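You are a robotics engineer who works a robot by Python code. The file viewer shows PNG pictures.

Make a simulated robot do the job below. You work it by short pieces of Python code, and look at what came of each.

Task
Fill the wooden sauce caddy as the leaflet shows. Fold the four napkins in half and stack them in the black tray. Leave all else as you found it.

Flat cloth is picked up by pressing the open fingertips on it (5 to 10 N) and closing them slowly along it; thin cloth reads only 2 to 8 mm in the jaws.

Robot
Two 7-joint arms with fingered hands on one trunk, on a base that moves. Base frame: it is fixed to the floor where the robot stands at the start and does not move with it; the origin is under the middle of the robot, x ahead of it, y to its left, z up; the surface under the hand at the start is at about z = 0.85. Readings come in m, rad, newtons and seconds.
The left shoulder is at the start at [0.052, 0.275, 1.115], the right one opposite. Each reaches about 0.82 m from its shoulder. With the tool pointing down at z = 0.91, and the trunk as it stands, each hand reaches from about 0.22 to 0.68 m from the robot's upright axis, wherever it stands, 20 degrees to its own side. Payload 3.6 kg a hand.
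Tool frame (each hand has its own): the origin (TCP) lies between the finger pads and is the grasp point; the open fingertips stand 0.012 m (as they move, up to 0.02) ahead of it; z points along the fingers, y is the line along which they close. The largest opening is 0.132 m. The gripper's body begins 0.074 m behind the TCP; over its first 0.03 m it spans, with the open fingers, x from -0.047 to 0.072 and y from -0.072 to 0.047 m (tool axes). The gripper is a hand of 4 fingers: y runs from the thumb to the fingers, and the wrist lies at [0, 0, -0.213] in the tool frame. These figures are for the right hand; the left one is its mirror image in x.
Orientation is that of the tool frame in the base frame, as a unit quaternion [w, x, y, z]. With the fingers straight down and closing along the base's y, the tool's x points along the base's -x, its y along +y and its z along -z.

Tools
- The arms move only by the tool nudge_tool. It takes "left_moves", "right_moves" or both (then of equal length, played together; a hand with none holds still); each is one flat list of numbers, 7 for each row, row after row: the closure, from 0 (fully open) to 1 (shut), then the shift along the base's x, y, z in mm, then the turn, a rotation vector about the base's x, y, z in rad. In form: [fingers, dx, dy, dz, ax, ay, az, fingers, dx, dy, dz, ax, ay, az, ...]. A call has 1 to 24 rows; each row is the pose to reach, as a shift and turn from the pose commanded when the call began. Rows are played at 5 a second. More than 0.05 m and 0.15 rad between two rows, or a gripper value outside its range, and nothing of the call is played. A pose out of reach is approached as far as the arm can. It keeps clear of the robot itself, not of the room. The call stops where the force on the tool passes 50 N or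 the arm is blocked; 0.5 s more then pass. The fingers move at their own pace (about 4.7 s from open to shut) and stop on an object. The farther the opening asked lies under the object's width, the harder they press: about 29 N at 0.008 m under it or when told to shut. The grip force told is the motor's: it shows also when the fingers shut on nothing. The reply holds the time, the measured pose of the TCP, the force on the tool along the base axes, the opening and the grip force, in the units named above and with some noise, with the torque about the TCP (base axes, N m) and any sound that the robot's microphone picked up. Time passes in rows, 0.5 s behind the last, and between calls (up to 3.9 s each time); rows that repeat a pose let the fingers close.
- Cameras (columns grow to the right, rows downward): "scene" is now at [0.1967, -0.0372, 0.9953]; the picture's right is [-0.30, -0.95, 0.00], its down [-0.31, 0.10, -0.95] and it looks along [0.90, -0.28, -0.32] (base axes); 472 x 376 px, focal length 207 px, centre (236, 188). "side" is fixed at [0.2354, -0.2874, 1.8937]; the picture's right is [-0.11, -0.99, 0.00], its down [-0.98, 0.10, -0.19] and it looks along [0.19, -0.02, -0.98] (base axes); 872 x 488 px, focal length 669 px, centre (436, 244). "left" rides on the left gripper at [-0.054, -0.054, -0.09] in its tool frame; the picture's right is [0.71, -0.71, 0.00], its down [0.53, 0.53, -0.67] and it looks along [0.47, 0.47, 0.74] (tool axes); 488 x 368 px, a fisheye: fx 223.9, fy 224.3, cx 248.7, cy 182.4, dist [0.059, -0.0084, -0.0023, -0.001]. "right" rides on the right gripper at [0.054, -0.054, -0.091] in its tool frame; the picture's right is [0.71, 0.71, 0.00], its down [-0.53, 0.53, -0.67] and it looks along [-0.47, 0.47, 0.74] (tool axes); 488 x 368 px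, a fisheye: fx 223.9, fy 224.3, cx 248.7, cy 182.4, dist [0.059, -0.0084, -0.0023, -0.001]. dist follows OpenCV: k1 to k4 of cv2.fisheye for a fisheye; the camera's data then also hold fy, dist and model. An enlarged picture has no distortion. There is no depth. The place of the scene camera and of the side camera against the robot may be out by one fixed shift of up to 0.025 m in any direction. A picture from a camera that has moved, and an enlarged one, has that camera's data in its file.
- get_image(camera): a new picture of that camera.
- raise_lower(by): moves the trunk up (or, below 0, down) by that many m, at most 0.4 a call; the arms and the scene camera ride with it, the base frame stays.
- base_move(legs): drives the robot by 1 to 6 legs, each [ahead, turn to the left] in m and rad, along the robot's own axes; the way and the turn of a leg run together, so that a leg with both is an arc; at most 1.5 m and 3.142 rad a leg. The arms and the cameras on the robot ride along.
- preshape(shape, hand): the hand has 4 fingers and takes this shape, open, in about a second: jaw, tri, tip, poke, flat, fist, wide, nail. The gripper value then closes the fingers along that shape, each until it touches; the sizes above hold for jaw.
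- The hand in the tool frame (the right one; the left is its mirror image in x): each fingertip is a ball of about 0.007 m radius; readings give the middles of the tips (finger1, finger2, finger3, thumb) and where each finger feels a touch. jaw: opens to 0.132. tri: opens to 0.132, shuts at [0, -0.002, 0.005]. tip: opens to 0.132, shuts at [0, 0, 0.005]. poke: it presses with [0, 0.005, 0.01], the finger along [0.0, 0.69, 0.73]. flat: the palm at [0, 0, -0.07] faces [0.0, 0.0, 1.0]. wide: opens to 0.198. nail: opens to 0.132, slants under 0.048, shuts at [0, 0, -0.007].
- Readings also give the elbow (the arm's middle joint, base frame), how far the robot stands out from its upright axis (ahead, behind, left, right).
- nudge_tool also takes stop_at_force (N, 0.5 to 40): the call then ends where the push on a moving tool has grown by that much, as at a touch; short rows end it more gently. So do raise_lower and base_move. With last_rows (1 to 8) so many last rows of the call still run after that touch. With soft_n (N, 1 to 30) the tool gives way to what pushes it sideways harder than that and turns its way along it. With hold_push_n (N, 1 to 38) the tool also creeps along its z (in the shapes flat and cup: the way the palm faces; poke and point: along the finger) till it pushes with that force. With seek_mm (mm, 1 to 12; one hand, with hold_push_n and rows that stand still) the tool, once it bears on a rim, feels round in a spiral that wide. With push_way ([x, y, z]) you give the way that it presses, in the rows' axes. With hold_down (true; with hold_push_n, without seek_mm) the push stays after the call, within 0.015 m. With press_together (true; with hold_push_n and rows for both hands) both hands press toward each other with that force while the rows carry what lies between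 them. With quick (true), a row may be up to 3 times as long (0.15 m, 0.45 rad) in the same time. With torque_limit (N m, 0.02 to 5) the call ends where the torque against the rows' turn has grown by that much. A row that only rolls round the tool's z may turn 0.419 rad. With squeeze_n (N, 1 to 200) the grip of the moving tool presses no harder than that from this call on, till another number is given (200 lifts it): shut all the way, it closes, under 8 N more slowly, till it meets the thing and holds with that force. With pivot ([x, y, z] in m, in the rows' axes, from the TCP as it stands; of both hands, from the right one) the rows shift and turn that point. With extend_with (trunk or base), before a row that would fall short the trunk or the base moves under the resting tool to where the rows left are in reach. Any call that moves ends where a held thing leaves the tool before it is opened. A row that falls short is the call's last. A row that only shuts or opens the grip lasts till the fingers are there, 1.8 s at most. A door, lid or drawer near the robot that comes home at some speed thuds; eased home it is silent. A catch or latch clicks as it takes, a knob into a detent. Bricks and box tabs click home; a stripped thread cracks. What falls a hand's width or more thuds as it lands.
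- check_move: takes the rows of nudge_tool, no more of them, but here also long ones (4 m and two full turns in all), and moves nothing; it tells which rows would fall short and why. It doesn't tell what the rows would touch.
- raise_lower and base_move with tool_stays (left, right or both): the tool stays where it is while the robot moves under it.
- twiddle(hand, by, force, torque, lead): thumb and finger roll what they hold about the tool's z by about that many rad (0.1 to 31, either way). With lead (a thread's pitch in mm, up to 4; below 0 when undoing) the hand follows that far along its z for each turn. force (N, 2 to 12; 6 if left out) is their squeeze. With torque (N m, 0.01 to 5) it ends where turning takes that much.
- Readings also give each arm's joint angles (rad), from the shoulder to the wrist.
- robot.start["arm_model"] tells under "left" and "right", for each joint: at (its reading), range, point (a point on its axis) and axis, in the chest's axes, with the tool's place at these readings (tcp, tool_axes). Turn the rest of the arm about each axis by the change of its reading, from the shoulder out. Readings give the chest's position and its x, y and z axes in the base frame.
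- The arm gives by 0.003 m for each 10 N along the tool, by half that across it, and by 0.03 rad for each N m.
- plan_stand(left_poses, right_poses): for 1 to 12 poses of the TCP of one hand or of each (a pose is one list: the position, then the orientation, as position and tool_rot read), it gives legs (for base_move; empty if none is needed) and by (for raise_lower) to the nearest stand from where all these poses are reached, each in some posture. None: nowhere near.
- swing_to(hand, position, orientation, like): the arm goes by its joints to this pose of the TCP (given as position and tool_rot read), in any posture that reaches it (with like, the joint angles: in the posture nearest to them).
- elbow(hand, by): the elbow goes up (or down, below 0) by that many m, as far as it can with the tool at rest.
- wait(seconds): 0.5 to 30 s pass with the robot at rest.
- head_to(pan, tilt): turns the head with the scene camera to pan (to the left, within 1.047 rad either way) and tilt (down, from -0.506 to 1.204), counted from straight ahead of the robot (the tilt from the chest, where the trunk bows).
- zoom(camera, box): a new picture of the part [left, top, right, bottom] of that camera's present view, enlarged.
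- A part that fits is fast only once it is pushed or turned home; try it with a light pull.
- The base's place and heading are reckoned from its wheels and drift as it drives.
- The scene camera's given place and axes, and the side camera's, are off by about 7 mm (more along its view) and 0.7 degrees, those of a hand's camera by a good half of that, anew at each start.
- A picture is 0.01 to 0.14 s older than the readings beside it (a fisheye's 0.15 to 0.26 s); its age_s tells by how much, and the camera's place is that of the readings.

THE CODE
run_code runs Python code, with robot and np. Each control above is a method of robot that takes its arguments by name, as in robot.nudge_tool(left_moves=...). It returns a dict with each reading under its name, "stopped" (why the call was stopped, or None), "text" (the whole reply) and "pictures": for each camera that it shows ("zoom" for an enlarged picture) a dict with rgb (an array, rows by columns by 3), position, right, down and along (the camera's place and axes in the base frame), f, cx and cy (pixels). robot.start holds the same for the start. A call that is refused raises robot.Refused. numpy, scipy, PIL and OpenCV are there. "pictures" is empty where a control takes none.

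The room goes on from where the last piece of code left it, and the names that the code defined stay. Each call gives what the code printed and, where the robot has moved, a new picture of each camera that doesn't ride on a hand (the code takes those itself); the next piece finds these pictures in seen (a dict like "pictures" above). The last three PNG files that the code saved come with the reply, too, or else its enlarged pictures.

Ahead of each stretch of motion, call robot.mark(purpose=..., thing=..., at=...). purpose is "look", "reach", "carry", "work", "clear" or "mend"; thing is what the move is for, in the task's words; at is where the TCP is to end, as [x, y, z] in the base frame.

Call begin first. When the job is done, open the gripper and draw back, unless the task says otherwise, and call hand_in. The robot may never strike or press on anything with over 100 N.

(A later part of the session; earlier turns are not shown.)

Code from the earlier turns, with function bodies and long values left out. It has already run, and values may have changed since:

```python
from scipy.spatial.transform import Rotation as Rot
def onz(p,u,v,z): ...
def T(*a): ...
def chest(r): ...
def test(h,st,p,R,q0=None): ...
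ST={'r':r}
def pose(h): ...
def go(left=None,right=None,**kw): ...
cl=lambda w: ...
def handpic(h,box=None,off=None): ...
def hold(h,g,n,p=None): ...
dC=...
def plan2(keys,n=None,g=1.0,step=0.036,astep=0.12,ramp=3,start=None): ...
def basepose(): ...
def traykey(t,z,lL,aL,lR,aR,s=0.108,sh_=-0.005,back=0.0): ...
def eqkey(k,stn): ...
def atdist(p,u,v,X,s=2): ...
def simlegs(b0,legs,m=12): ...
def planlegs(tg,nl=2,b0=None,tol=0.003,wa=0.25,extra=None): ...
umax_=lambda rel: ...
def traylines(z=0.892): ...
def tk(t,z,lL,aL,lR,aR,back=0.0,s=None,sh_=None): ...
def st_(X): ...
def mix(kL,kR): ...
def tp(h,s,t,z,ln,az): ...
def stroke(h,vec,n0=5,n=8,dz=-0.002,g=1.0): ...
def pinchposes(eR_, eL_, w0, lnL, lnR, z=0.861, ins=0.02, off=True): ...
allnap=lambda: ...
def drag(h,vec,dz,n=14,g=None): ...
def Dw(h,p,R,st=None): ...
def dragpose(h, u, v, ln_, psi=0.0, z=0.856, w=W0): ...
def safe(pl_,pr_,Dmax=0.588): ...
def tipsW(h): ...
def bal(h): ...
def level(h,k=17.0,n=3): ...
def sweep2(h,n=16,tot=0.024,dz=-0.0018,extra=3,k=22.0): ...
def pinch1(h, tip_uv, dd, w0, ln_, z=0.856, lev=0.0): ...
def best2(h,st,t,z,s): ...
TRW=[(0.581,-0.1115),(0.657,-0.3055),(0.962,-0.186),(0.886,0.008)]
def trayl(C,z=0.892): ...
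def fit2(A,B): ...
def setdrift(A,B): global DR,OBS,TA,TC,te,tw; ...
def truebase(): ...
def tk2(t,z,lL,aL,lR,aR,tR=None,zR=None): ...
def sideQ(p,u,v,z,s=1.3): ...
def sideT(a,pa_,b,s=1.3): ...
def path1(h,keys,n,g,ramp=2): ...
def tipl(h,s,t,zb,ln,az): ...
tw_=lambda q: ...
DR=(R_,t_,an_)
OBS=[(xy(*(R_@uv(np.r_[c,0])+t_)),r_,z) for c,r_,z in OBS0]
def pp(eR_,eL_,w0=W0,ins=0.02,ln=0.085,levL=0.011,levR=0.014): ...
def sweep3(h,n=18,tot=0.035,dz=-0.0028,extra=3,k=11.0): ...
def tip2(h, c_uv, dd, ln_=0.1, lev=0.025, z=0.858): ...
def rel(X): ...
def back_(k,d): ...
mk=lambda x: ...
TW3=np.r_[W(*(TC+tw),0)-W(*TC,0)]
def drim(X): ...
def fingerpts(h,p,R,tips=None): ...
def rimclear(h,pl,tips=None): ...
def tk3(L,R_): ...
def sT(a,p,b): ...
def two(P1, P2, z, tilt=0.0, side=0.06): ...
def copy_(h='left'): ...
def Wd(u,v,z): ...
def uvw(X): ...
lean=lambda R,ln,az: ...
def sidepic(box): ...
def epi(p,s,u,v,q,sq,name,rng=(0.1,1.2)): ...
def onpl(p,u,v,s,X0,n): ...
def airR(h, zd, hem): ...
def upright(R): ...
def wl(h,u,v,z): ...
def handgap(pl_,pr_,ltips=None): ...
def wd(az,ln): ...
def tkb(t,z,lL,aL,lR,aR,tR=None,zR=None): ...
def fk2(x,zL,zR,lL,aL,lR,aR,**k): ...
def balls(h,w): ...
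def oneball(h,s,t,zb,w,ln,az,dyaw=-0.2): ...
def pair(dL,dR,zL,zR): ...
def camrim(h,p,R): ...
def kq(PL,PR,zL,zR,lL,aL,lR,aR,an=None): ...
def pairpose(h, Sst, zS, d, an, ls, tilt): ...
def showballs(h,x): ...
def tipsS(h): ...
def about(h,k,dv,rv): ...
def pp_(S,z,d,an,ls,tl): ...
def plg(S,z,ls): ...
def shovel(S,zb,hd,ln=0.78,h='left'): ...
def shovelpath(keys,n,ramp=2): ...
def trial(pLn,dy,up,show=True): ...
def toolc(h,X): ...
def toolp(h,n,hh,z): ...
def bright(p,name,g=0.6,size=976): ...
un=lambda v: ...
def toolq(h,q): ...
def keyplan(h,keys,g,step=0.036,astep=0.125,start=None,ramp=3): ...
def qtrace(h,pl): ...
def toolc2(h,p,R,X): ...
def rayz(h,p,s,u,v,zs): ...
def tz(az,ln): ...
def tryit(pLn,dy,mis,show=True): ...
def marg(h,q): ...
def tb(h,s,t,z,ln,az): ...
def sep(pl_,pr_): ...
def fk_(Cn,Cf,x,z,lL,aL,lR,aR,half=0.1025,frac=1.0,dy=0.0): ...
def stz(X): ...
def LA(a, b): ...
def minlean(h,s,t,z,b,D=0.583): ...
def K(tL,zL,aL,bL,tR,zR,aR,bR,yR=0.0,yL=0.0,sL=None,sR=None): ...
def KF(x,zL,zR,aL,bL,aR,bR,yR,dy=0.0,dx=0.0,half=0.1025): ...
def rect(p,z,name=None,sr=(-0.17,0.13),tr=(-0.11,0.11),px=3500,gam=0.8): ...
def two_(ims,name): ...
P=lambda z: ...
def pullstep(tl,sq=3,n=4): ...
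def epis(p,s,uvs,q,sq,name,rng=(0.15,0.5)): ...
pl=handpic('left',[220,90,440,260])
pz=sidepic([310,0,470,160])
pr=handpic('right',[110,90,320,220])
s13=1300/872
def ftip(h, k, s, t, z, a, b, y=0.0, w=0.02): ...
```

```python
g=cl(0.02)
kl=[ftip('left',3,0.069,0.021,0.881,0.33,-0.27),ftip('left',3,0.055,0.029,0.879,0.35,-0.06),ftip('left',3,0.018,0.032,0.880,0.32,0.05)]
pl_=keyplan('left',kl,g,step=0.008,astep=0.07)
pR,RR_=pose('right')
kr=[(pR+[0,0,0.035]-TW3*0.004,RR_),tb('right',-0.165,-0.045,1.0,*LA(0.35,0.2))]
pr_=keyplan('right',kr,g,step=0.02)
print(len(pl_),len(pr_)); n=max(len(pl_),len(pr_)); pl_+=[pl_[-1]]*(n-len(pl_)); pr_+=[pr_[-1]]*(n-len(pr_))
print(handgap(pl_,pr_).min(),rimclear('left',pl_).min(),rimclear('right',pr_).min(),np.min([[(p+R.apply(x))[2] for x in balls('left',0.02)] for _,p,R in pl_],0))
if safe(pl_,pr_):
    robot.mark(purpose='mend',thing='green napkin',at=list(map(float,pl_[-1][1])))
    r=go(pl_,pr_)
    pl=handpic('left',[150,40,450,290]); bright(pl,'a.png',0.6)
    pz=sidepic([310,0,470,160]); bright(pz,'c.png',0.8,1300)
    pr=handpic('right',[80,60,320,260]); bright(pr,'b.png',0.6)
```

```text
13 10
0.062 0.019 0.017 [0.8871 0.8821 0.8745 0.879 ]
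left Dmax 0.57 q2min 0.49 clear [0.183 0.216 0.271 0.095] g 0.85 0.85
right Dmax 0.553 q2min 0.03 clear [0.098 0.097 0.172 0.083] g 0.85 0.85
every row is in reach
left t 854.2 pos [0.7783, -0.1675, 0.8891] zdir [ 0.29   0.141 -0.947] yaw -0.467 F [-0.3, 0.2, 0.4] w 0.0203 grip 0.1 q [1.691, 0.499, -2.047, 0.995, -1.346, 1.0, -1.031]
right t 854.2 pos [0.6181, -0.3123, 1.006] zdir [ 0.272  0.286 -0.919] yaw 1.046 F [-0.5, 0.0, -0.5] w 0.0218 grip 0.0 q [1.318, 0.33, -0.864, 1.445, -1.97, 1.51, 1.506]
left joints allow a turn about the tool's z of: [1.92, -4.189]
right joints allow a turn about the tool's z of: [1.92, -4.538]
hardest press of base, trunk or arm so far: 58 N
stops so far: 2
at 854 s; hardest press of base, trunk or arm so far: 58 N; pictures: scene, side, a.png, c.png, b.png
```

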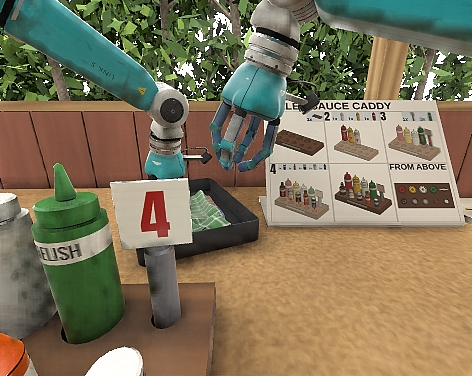

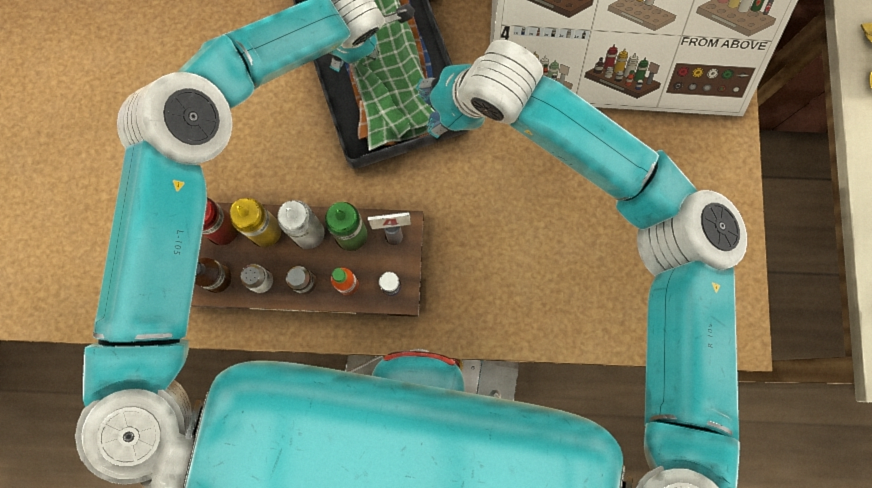

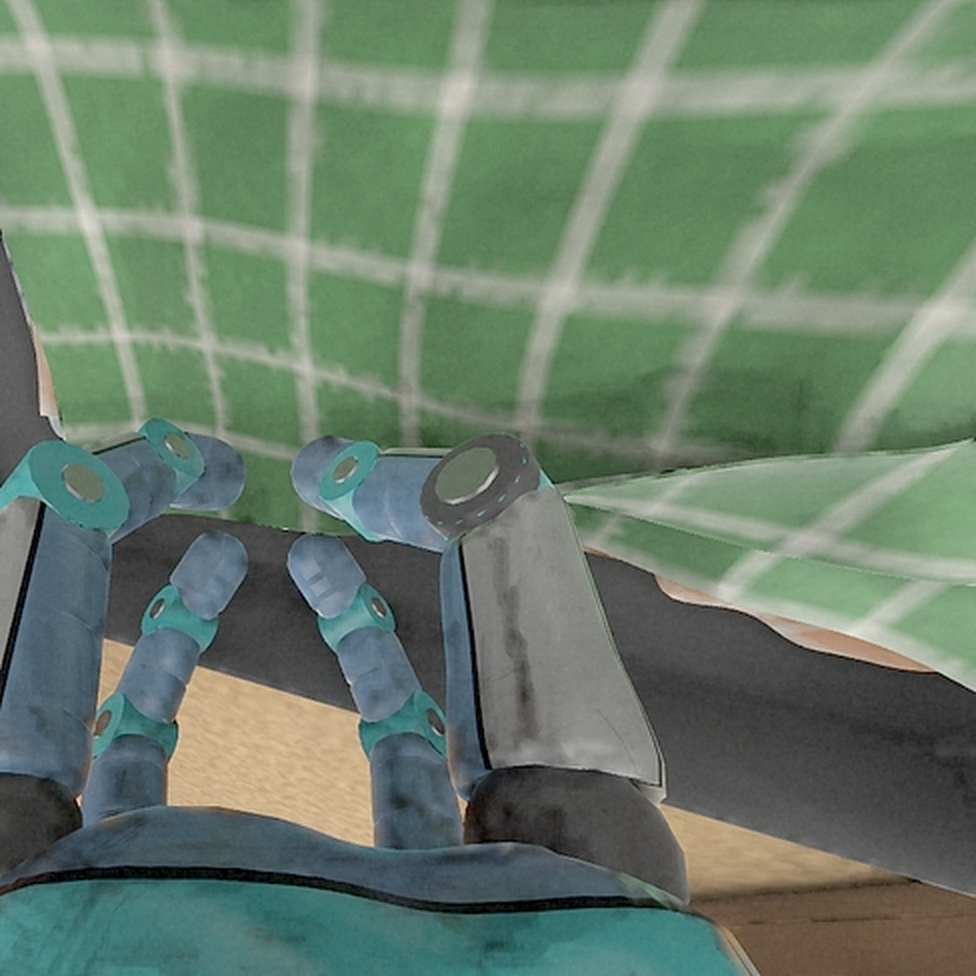

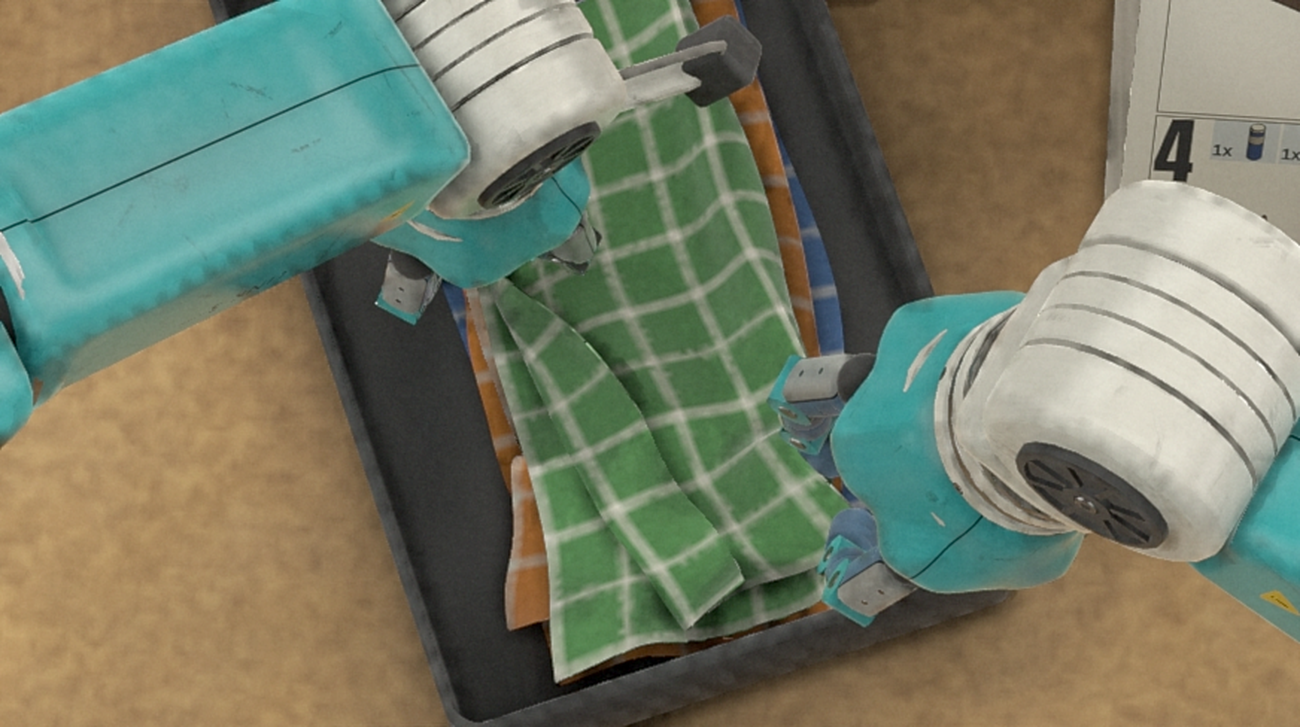

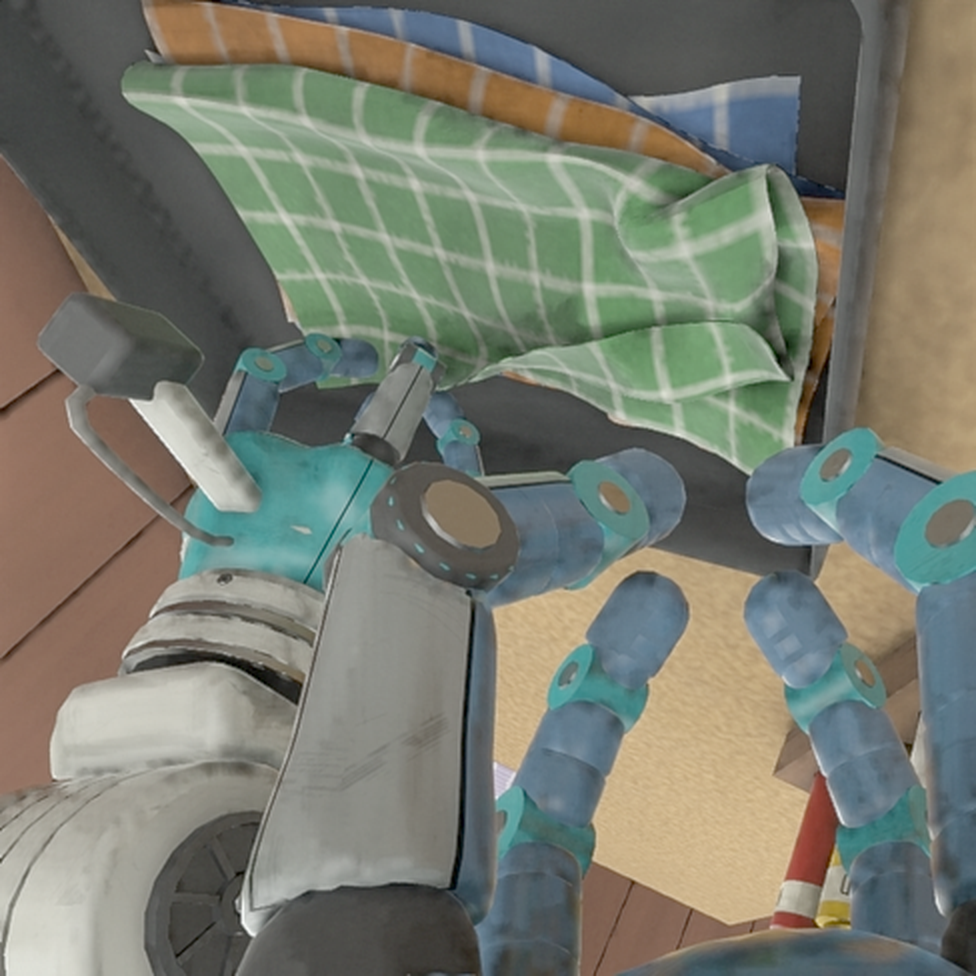

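```python
for uv_ in((500,290),(535,385),(572,455),(607,515),(650,580),(690,628)): print('crease',stz(onz(pz,uv_[0]/s13,uv_[1]/s13,0.878)))
for uv_ in((555,315),(610,372),(645,425),(680,490),(718,535),(745,582)): print('edge',stz(onz(pz,uv_[0]/s13,uv_[1]/s13,0.882)))
X,e=T((pz,s13,745,582),(pr,2,752,327)); print('corner',stz(X),e)
X,e=T((pz,s13,690,628),(pr,2,790,378)); print('crease end',stz(X),e)
X,e=T((pz,s13,718,535),(pr,2,708,322)); print('edge L1',stz(X),e)
X,e=T((pz,s13,680,490),(pr,2,657,327)); print('edge L2',stz(X),e)
X,e=T((pz,s13,645,425),(pr,2,597,342)); print('edge L3',stz(X),e)
X,e=T((pz,s13,610,372),(pr,2,550,350)); print('edge L4',stz(X),e)
X,e=T((pz,s13,735,530),(pr,2,710,305)); print('layer',stz(X),e)
X,e=T((pz,s13,677,412),(pr,2,588,288)); print('layer',stz(X),e)
X,e=T((pz,s13,557,680),(pr,2,785,485)); print('bottom corner?',stz(X),e)
```

```text
crease [-0.002  0.036  0.878]
crease [-0.04   0.036  0.878]
crease [-0.069  0.031  0.878]
crease [-0.094  0.027  0.878]
crease [-0.121  0.02   0.878]
crease [-0.142  0.012  0.878]
edge [-0.019  0.021  0.882]
edge [-0.046  0.01   0.882]
edge [-0.068  0.004  0.882]
edge [-0.095  0.     0.882]
edge [-0.115 -0.007  0.882]
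edge [-0.134 -0.01   0.882]
corner [-0.132 -0.01   0.881] [1.4 1.4]
crease end [-0.142  0.012  0.874] [0.5 0.5]
edge L1 [-0.114 -0.007  0.878] [0.6 0.6]
edge L2 [-0.094 -0.     0.876] [1. 1.]
edge L3 [-0.072  0.005  0.883] [2.5 2.5]
edge L4 [-0.051  0.011  0.884] [3.6 3.6]
layer [-0.115 -0.013  0.878] [1. 1.]
layer [-0.065 -0.008  0.872] [2.4 2.4]
bottom corner? [-0.143  0.062  0.875] [1.2 1.2]
at 854 s; hardest press of base, trunk or arm so far: 58 N; pictures: none, as the robot has not moved
```

```python
kl=[ftip('left',3,0.003,0.029,0.879,0.25,0.10,0.35),ftip('left',3,-0.028,0.032,0.881,0.15,0.15,0.7),ftip('left',3,-0.058,0.032,0.883,0.06,0.2,0.78)]
pl_=keyplan('left',kl,g,step=0.008,astep=0.09)
pR,RR_=pose('right')
PRt=np.array([0.535,-0.43,1.11])
pr_=keyplan('right',[(pR+[-0.03,-0.035,0.05],RR_),(PRt,RR_)],g,step=0.025)
print(len(pl_),len(pr_)); n=max(len(pl_),len(pr_)); pl_+=[pl_[-1]]*(n-len(pl_)); pr_+=[pr_[-1]]*(n-len(pr_))
print(handgap(pl_,pr_).min(),rimclear('left',pl_).min(),np.min([[(p+R.apply(x))[2] for x in balls('left',0.02)] for _,p,R in pl_],0))
print([stz(x) for x in np.array(fingerpts('left',*pl_[-1][1:]))[::7]],qtrace('left',pl_)[-1].round(2))
if safe(pl_,pr_):
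    robot.mark(purpose='mend',thing='green napkin',at=list(map(float,pl_[-1][1])))
    r=go(pl_,pr_)
    pl=handpic('left',[130,30,430,280]); bright(pl,'a.png',0.6)
    pz=sidepic([310,0,470,160]); bright(pz,'c.png',0.8,1300)
    pr=handpic('right',[80,60,320,260]); bright(pr,'b.png',0.6)
```

```text
16 10
0.063 0.017 [0.8853 0.8855 0.8792 0.8789]
[array([-0.041,  0.049,  0.888]), array([-0.058,  0.066,  0.89 ]), array([-0.075,  0.049,  0.885]), array([-0.058,  0.032,  0.883])] [ 1.73  0.45 -2.04  1.04 -1.11  1.23 -0.3   0.    0.  ]
left Dmax 0.56 q2min 0.45 clear [0.155 0.148 0.262 0.123] g 0.85 0.85
right Dmax 0.485 q2min 0.34 clear [0.114 0.096 0.203 0.181] g 0.85 0.85
every row is in reach
left t 857.8 pos [0.6938, -0.1877, 0.8918] zdir [-0.001  0.205 -0.979] yaw 0.286 F [-0.4, 0.2, 0.4] w 0.0203 grip 0.2 q [1.742, 0.456, -2.051, 1.052, -1.094, 1.222, -0.302]
right t 857.8 pos [0.5349, -0.4302, 1.1102] zdir [ 0.273  0.286 -0.919] yaw 1.044 F [-0.3, 0.1, -0.5] w 0.0218 grip 0.1 q [1.306, 0.724, -0.649, 1.871, -1.67, 1.721, 1.599]
left joints allow a turn about the tool's z of: [2.618, -3.491]
right joints allow a turn about the tool's z of: [1.396, -4.538]
hardest press of base, trunk or arm so far: 58 N
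stops so far: 2
at 858 s; hardest press of base, trunk or arm so far: 58 N; pictures: scene, side, a.png, c.png, b.png
```

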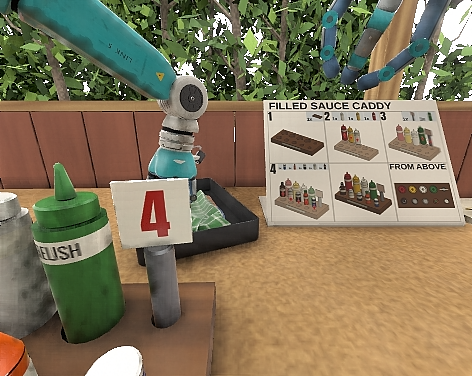

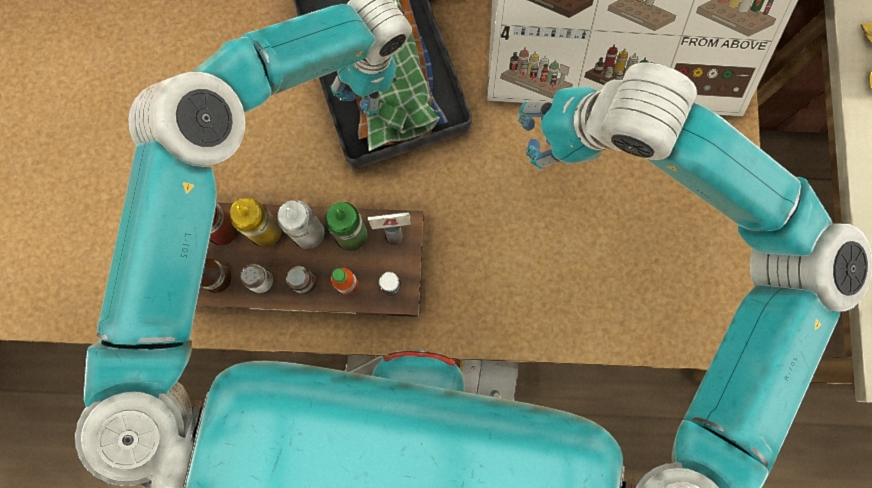

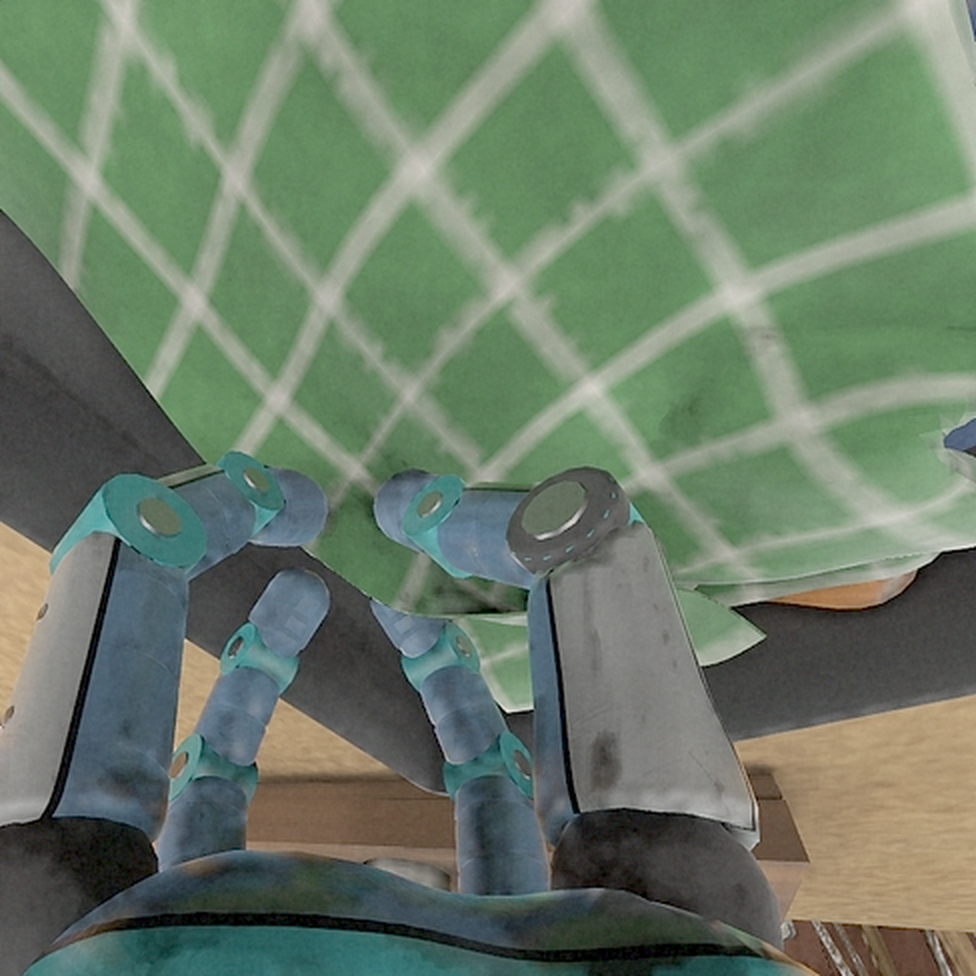

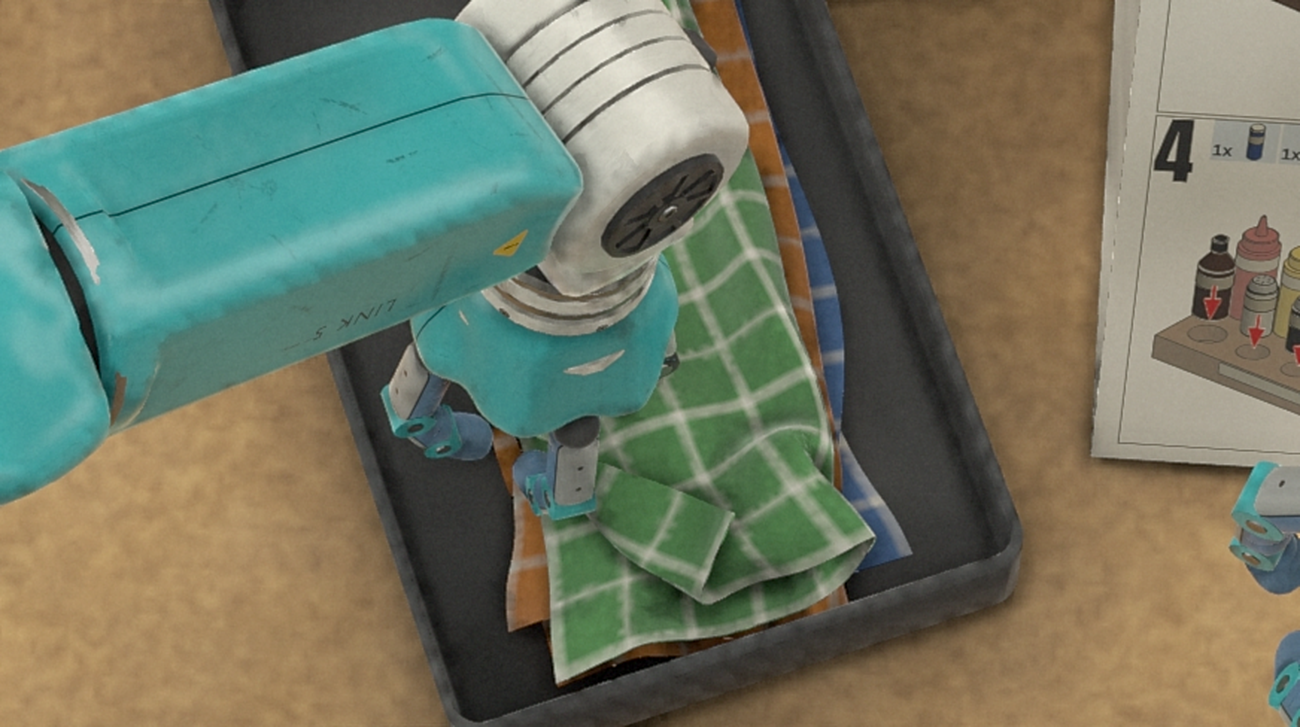

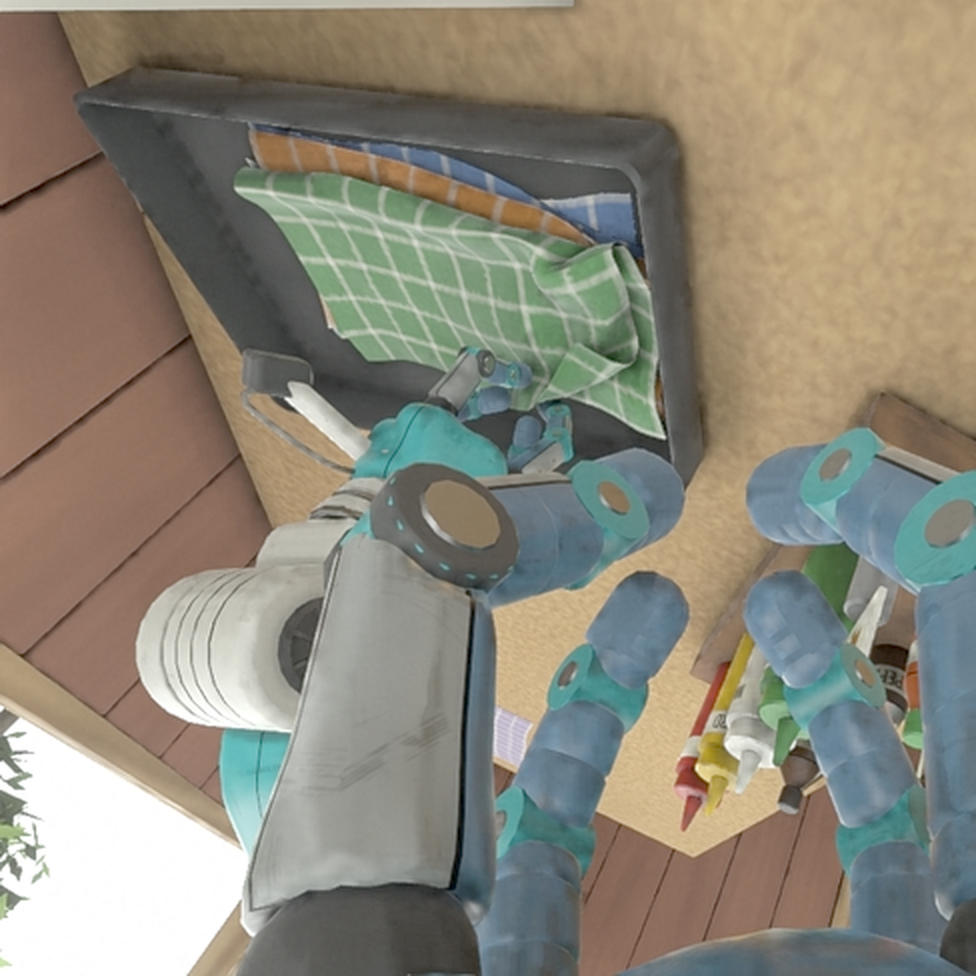

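```python
for uv_ in((600,520),(650,565),(705,603),(733,513),(610,468)): print(stz(onz(pz,uv_[0]/s13,uv_[1]/s13,0.88)))
print(stz(T((pz,s13,733,513),(pr,2,575,343))[0]),stz(T((pz,s13,703,600),(pr,2,625,368))[0]))
kl=[ftip('left',3,-0.082,0.026,0.884,-0.1,0.22,0.78),ftip('left',3,-0.103,0.021,0.885,-0.2,0.24,0.7)]
pl_=keyplan('left',kl,g,step=0.007,astep=0.07)
print(len(pl_),rimclear('left',pl_).min(),np.min([[(p+R.apply(x))[2] for x in balls('left',0.02)] for _,p,R in pl_],0),handgap(pl_,hold('right',g,len(pl_))).min())
print([stz(x) for x in np.array(fingerpts('left',*pl_[-1][1:]))[::7]],qtrace('left',pl_)[-1].round(2))
if safe(pl_,None):
    robot.mark(purpose='mend',thing='green napkin',at=list(map(float,pl_[-1][1])))
    r=go(pl_,None)
    pl=handpic('left',[130,30,430,280]); bright(pl,'a.png',0.6)
    pz=sidepic([310,0,470,160]); bright(pz,'c.png',0.8,1300)
    pr=handpic('right',[170,100,280,200]); bright(pr,'b.png',0.6)
```

```text
[-0.096  0.03   0.88 ]
[-0.117  0.018  0.88 ]
[-0.136  0.005  0.88 ]
[-0.108 -0.015  0.88 ]
[-0.079  0.02   0.88 ]
[-0.117 -0.013  0.899] [-0.138  0.006  0.889]
9 0.021 [0.885  0.8903 0.8862 0.8836] 0.164
[array([-0.085,  0.037,  0.886]), array([-0.1  ,  0.054,  0.893]), array([-0.118,  0.039,  0.892]), array([-0.103,  0.021,  0.885])] [ 1.66  0.37 -1.95  0.83 -0.94  1.46 -0.52  0.    0.  ]
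left Dmax 0.574 q2min 0.37 clear [0.143 0.127 0.251 0.111] g 0.85 0.85
every row is in reach
left t 860.3 pos [0.6574, -0.21, 0.8936] zdir [-0.254  0.17  -0.952] yaw 0.182 F [-0.1, 0.5, 0.5] w 0.0203 grip 0.3 q [1.663, 0.377, -1.943, 0.85, -0.941, 1.454, -0.511]
left joints allow a turn about the tool's z of: [2.443, -3.665]
hardest press of base, trunk or arm so far: 58 N
stops so far: 2
at 860 s; hardest press of base, trunk or arm so far: 58 N; pictures: scene, side, a.png, c.png, b.png
```

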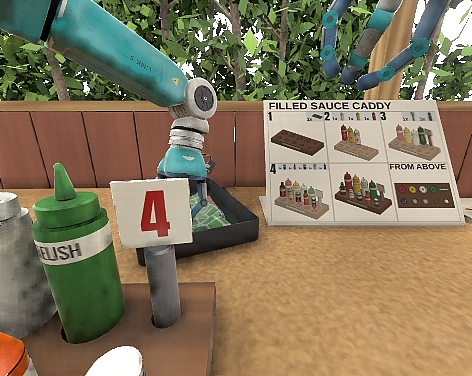

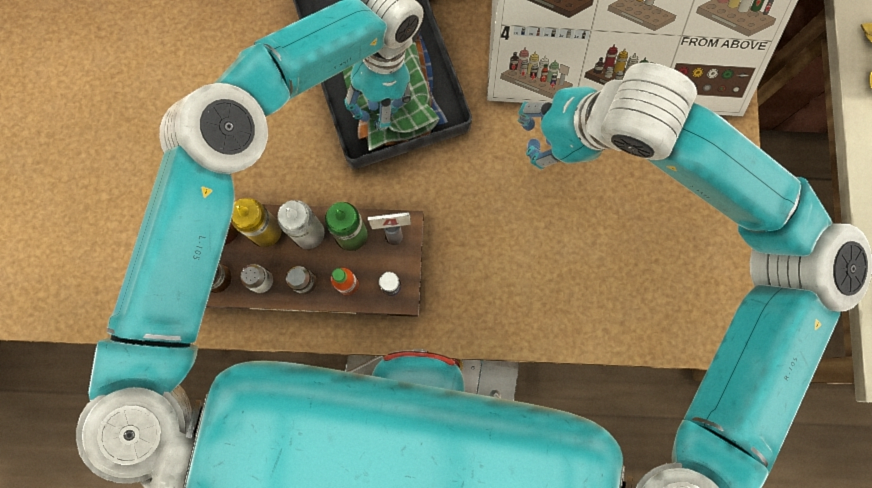

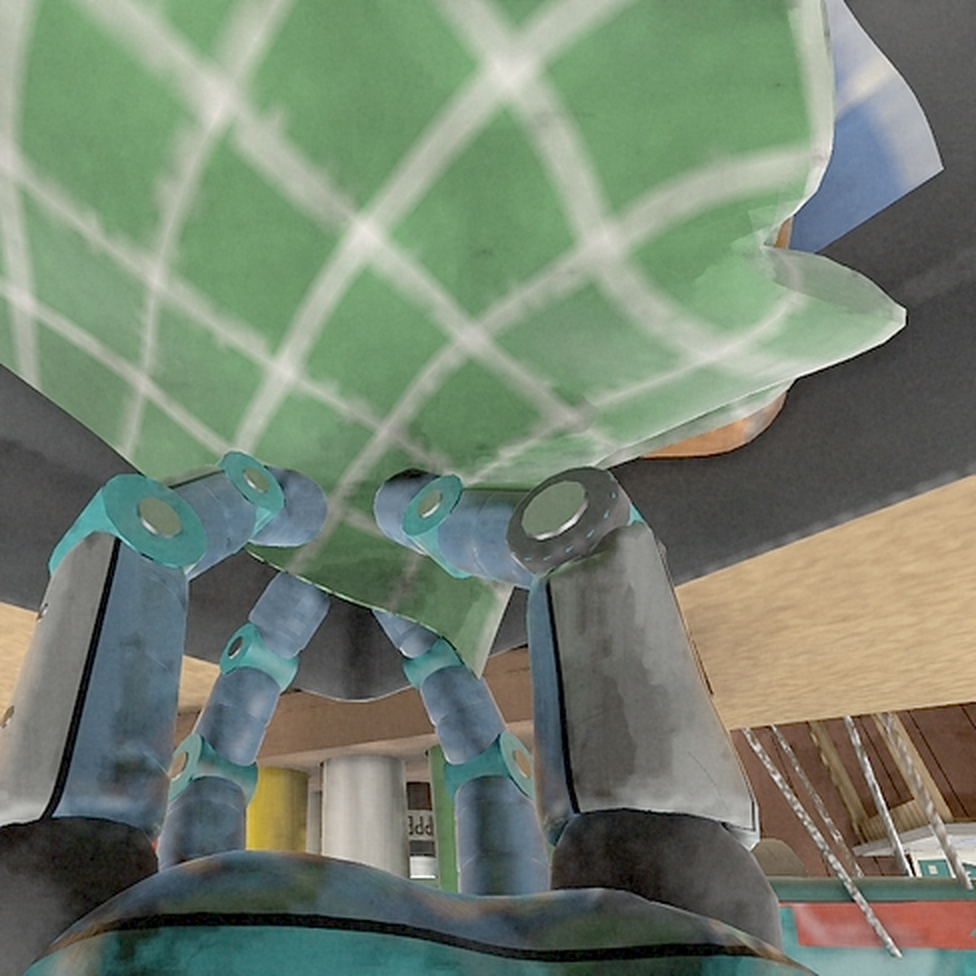

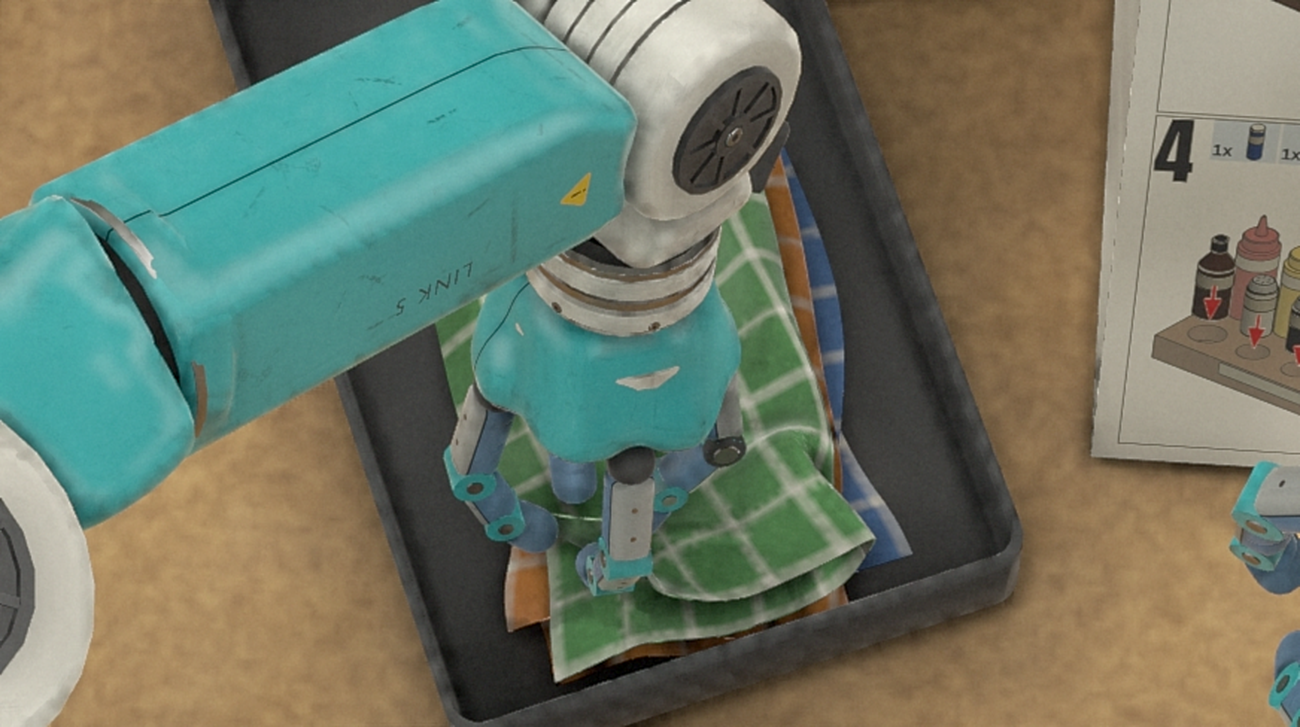

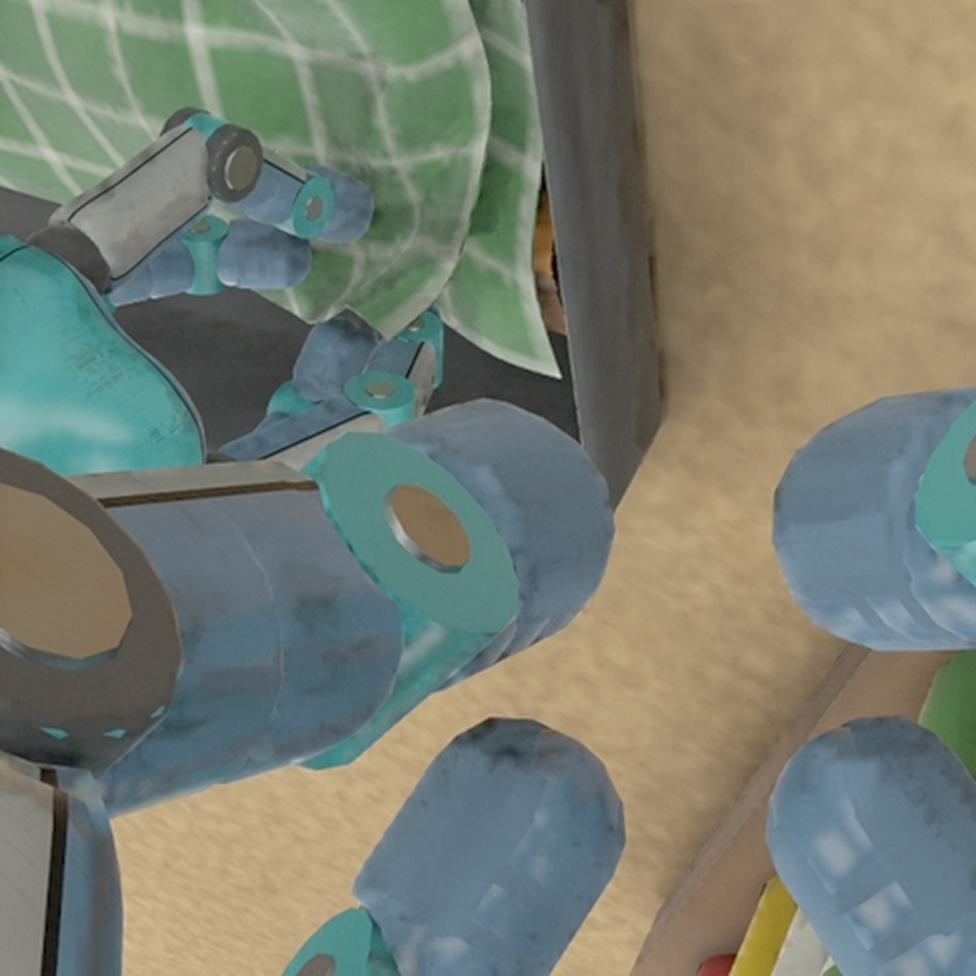

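```python
kl=[ftip('left',3,-0.113,0.034,0.886,-0.22,0.27,0.7),ftip('left',3,-0.123,0.050,0.893,-0.24,0.32,0.7),ftip('left',3,-0.130,0.066,0.915,-0.2,0.28,0.7)]
pl_=keyplan('left',kl,g,step=0.007,astep=0.07)
print(len(pl_),rimclear('left',pl_))
p_,R_=pl_[-1][1:]
pl2=keyplan('left',kl+[(p_+TW3*0.02+[0,0,0.05],R_),tb('left',-0.06,0.12,1.03,*LA(0.15,-0.1))],g,step=0.007,astep=0.07)
i=int(np.argmin([np.linalg.norm(x[1]-p_) for x in pl2])); pl_=pl2[:i+1]+keyplan('left',[(p_+TW3*0.02+[0,0,0.05],R_),tb('left',-0.06,0.12,1.03,*LA(0.15,-0.1))],g,step=0.028,start=pl2[i][1:],ramp=3)
print(len(pl_),rimclear('left',pl_).min(),qtrace('left',pl_)[-1].round(2))
if len(pl_)<=24 and safe(pl_,None):
    robot.mark(purpose='clear',thing='green napkin',at=list(map(float,pl_[-1][1])))
    r=go(pl_,None)
    pl=handpic('left',[130,0,430,220]); rect(pl,0.875,'a.png')
    pz=sidepic([310,0,470,160]); bright(pz,'c.png',0.8,1300)
    pr=handpic('right',[90,70,270,200]); bright(pr,'b.png',0.6)
```

```text
12 [0.026 0.024 0.021 0.019 0.015 0.012 0.01  0.012 0.016 0.019 0.021 0.022]
23 0.01 [ 1.93  1.05 -1.87  1.69 -1.28  1.12 -0.94  0.    0.  ]
left Dmax 0.572 q2min 0.38 clear [0.097 0.074 0.198 0.112] g 0.85 0.85
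every row is in reach
left t 865.3 pos [0.6708, -0.1186, 1.0326] zdir [ 0.167 -0.048 -0.985] yaw -0.494 F [-0.4, 0.1, 0.8] w 0.0203 grip 0.1 q [1.939, 1.045, -1.88, 1.686, -1.269, 1.126, -0.942]
left joints allow a turn about the tool's z of: [2.094, -4.189]
hardest press of base, trunk or arm so far: 58 N
stops so far: 2
at 865 s; hardest press of base, trunk or arm so far: 58 N; pictures: scene, side, a.png, c.png, b.png
```

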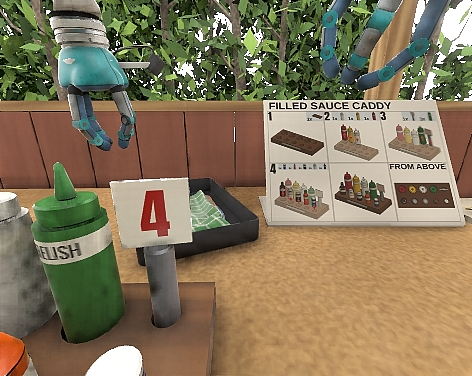

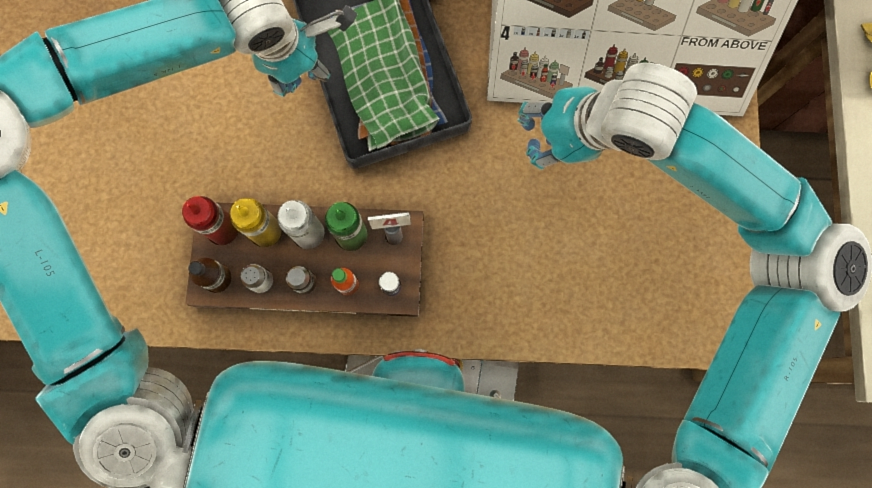

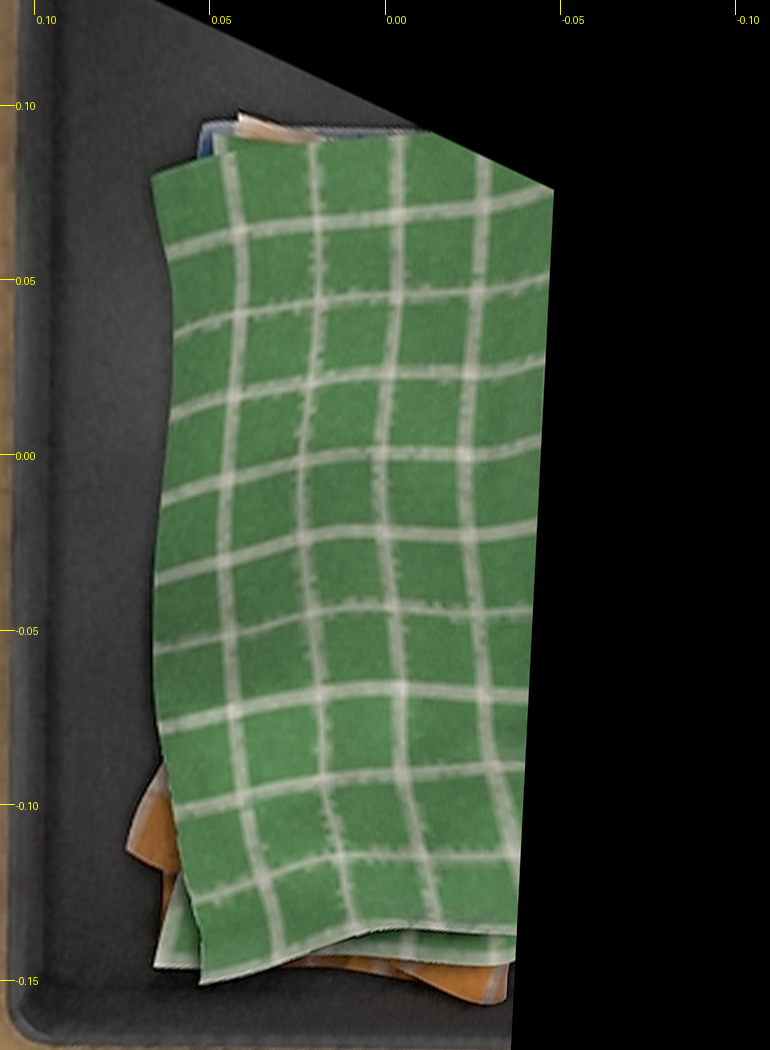

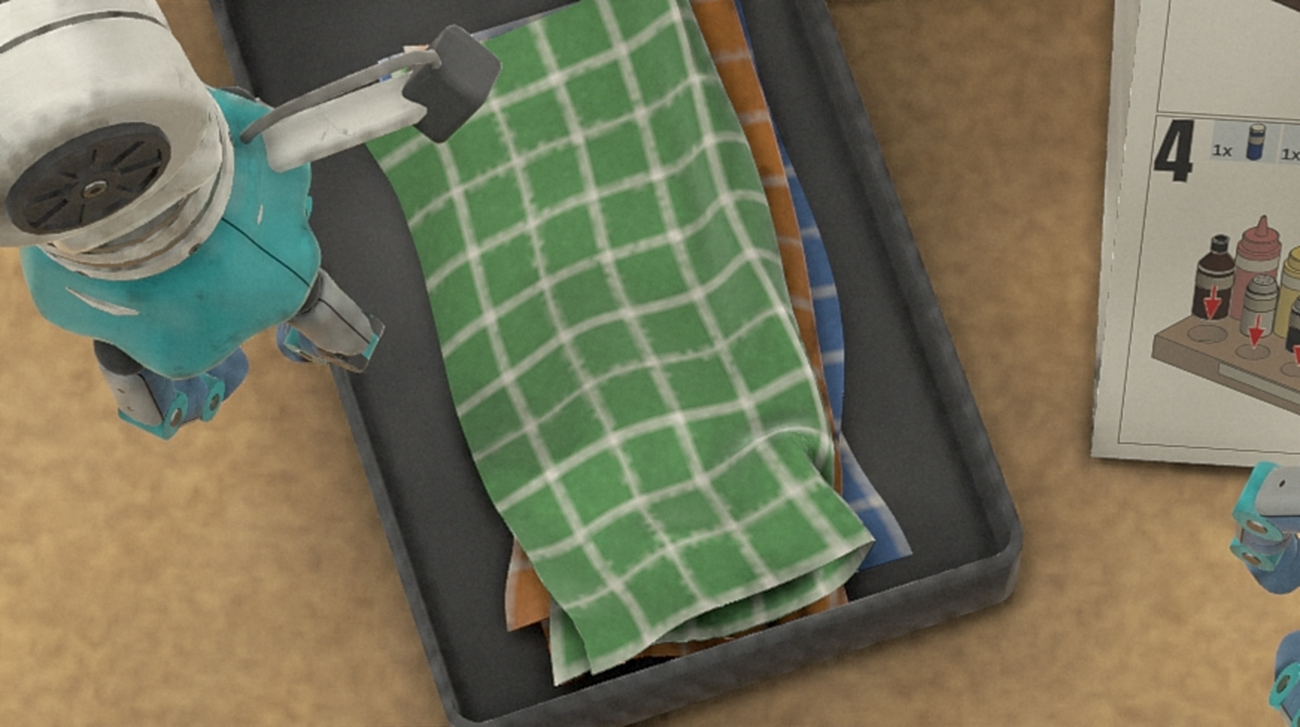

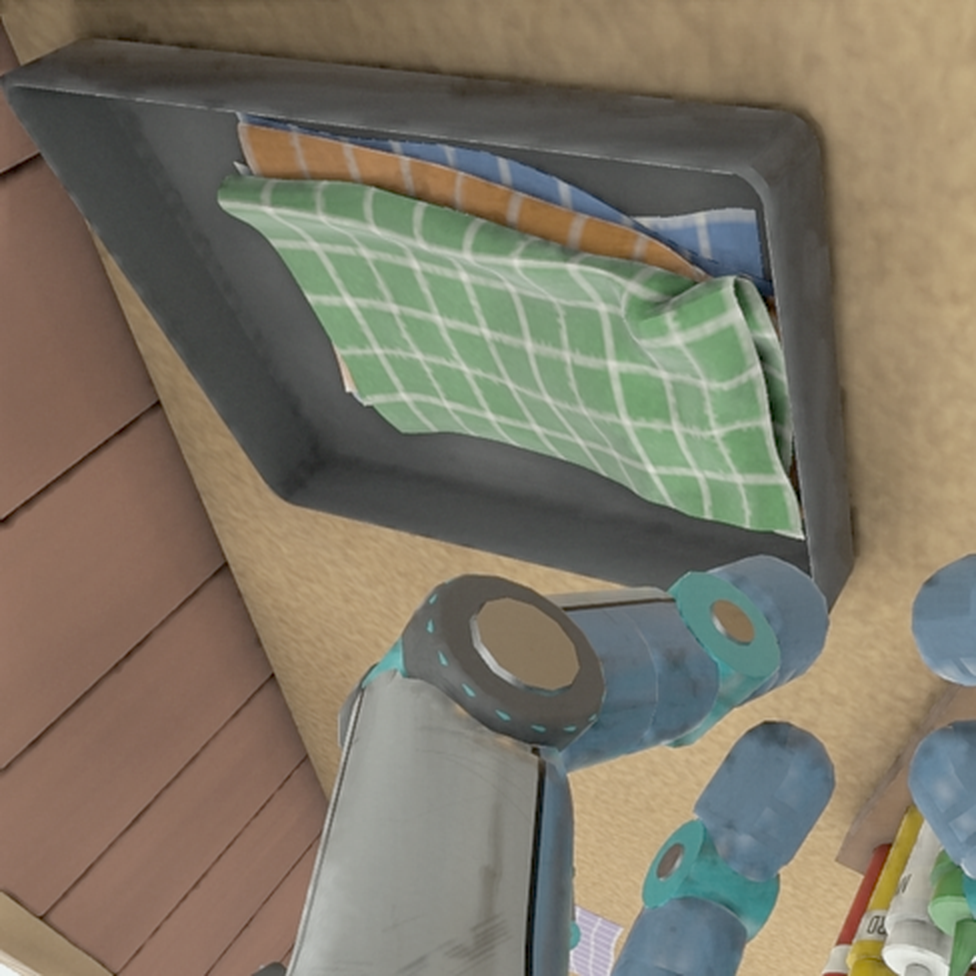

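```python
print([ (round(a,2),round(umax_(a),3)) for a in np.arange(-0.2,1.7,0.1)])
print(DR,basepose(ST['r']) if 0 else '',TRW,OBS,dC)
```

```text
[(np.float64(-0.2), np.float64(0.123)), (np.float64(-0.1), np.float64(0.137)), (np.float64(0.0), np.float64(0.152)), (np.float64(0.1), np.float64(0.137)), (np.float64(0.2), np.float64(0.123)), (np.float64(0.3), np.float64(0.11)), (np.float64(0.4), np.float64(0.1)), (np.float64(0.5), np.float64(0.091)), (np.float64(0.6), np.float64(0.083)), (np.float64(0.7), np.float64(0.07)), (np.float64(0.8), np.float64(0.056)), (np.float64(0.9), np.float64(0.044)), (np.float64(1.0), np.float64(0.034)), (np.float64(1.1), np.float64(0.027)), (np.float64(1.2), np.float64(0.022)), (np.float64(1.3), np.float64(0.02)), (np.float64(1.4), np.float64(0.02)), (np.float64(1.5), np.float64(0.023)), (np.float64(1.6), np.float64(0.029))]
(array([[ 0.9983, -0.0576],
       [ 0.0576,  0.9983]]), array([ 0.0083, -0.0078]), np.float64(0.05764664409277074))  [(0.581, -0.1115), (0.657, -0.3055), (0.962, -0.186), (0.886, 0.008)] [(array([0.4845, 0.022 ]), 0.0228, 1.005), (array([ 0.4791, -0.0427]), 0.0228, 1.005), (array([ 0.4736, -0.1073]), 0.0228, 1.005), (array([ 0.4681, -0.1719]), 0.0228, 1.005), (array([0.4845, 0.022 ]), 0.007, 1.031), (array([ 0.4791, -0.0427]), 0.007, 1.031), (array([ 0.4736, -0.1073]), 0.007, 1.031), (array([ 0.4681, -0.1719]), 0.007, 1.031), (array([ 0.4603, -0.2644]), 0.003, 1.018), (array([ 0.4615, -0.2505]), 0.003, 1.018), (array([ 0.4627, -0.2365]), 0.003, 1.018), (array([ 0.4639, -0.2226]), 0.003, 1.018), (array([ 0.465 , -0.2086]), 0.003, 1.018), (array([ 0.3882, -0.2303]), 0.0135, 0.938), (array([ 0.3992, -0.101 ]), 0.0175, 0.944), (array([ 0.4046, -0.0364]), 0.0175, 0.944), (array([0.4101, 0.0282]), 0.02, 0.977), (array([ 0.3937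, -0.1656]), 0.016, 0.98)] [-0.0077  0.0003  0.0004 -0.0002  0.001  -0.0017]
at 865 s; hardest press of base, trunk or arm so far: 58 N; pictures: none, as the robot has not moved
```

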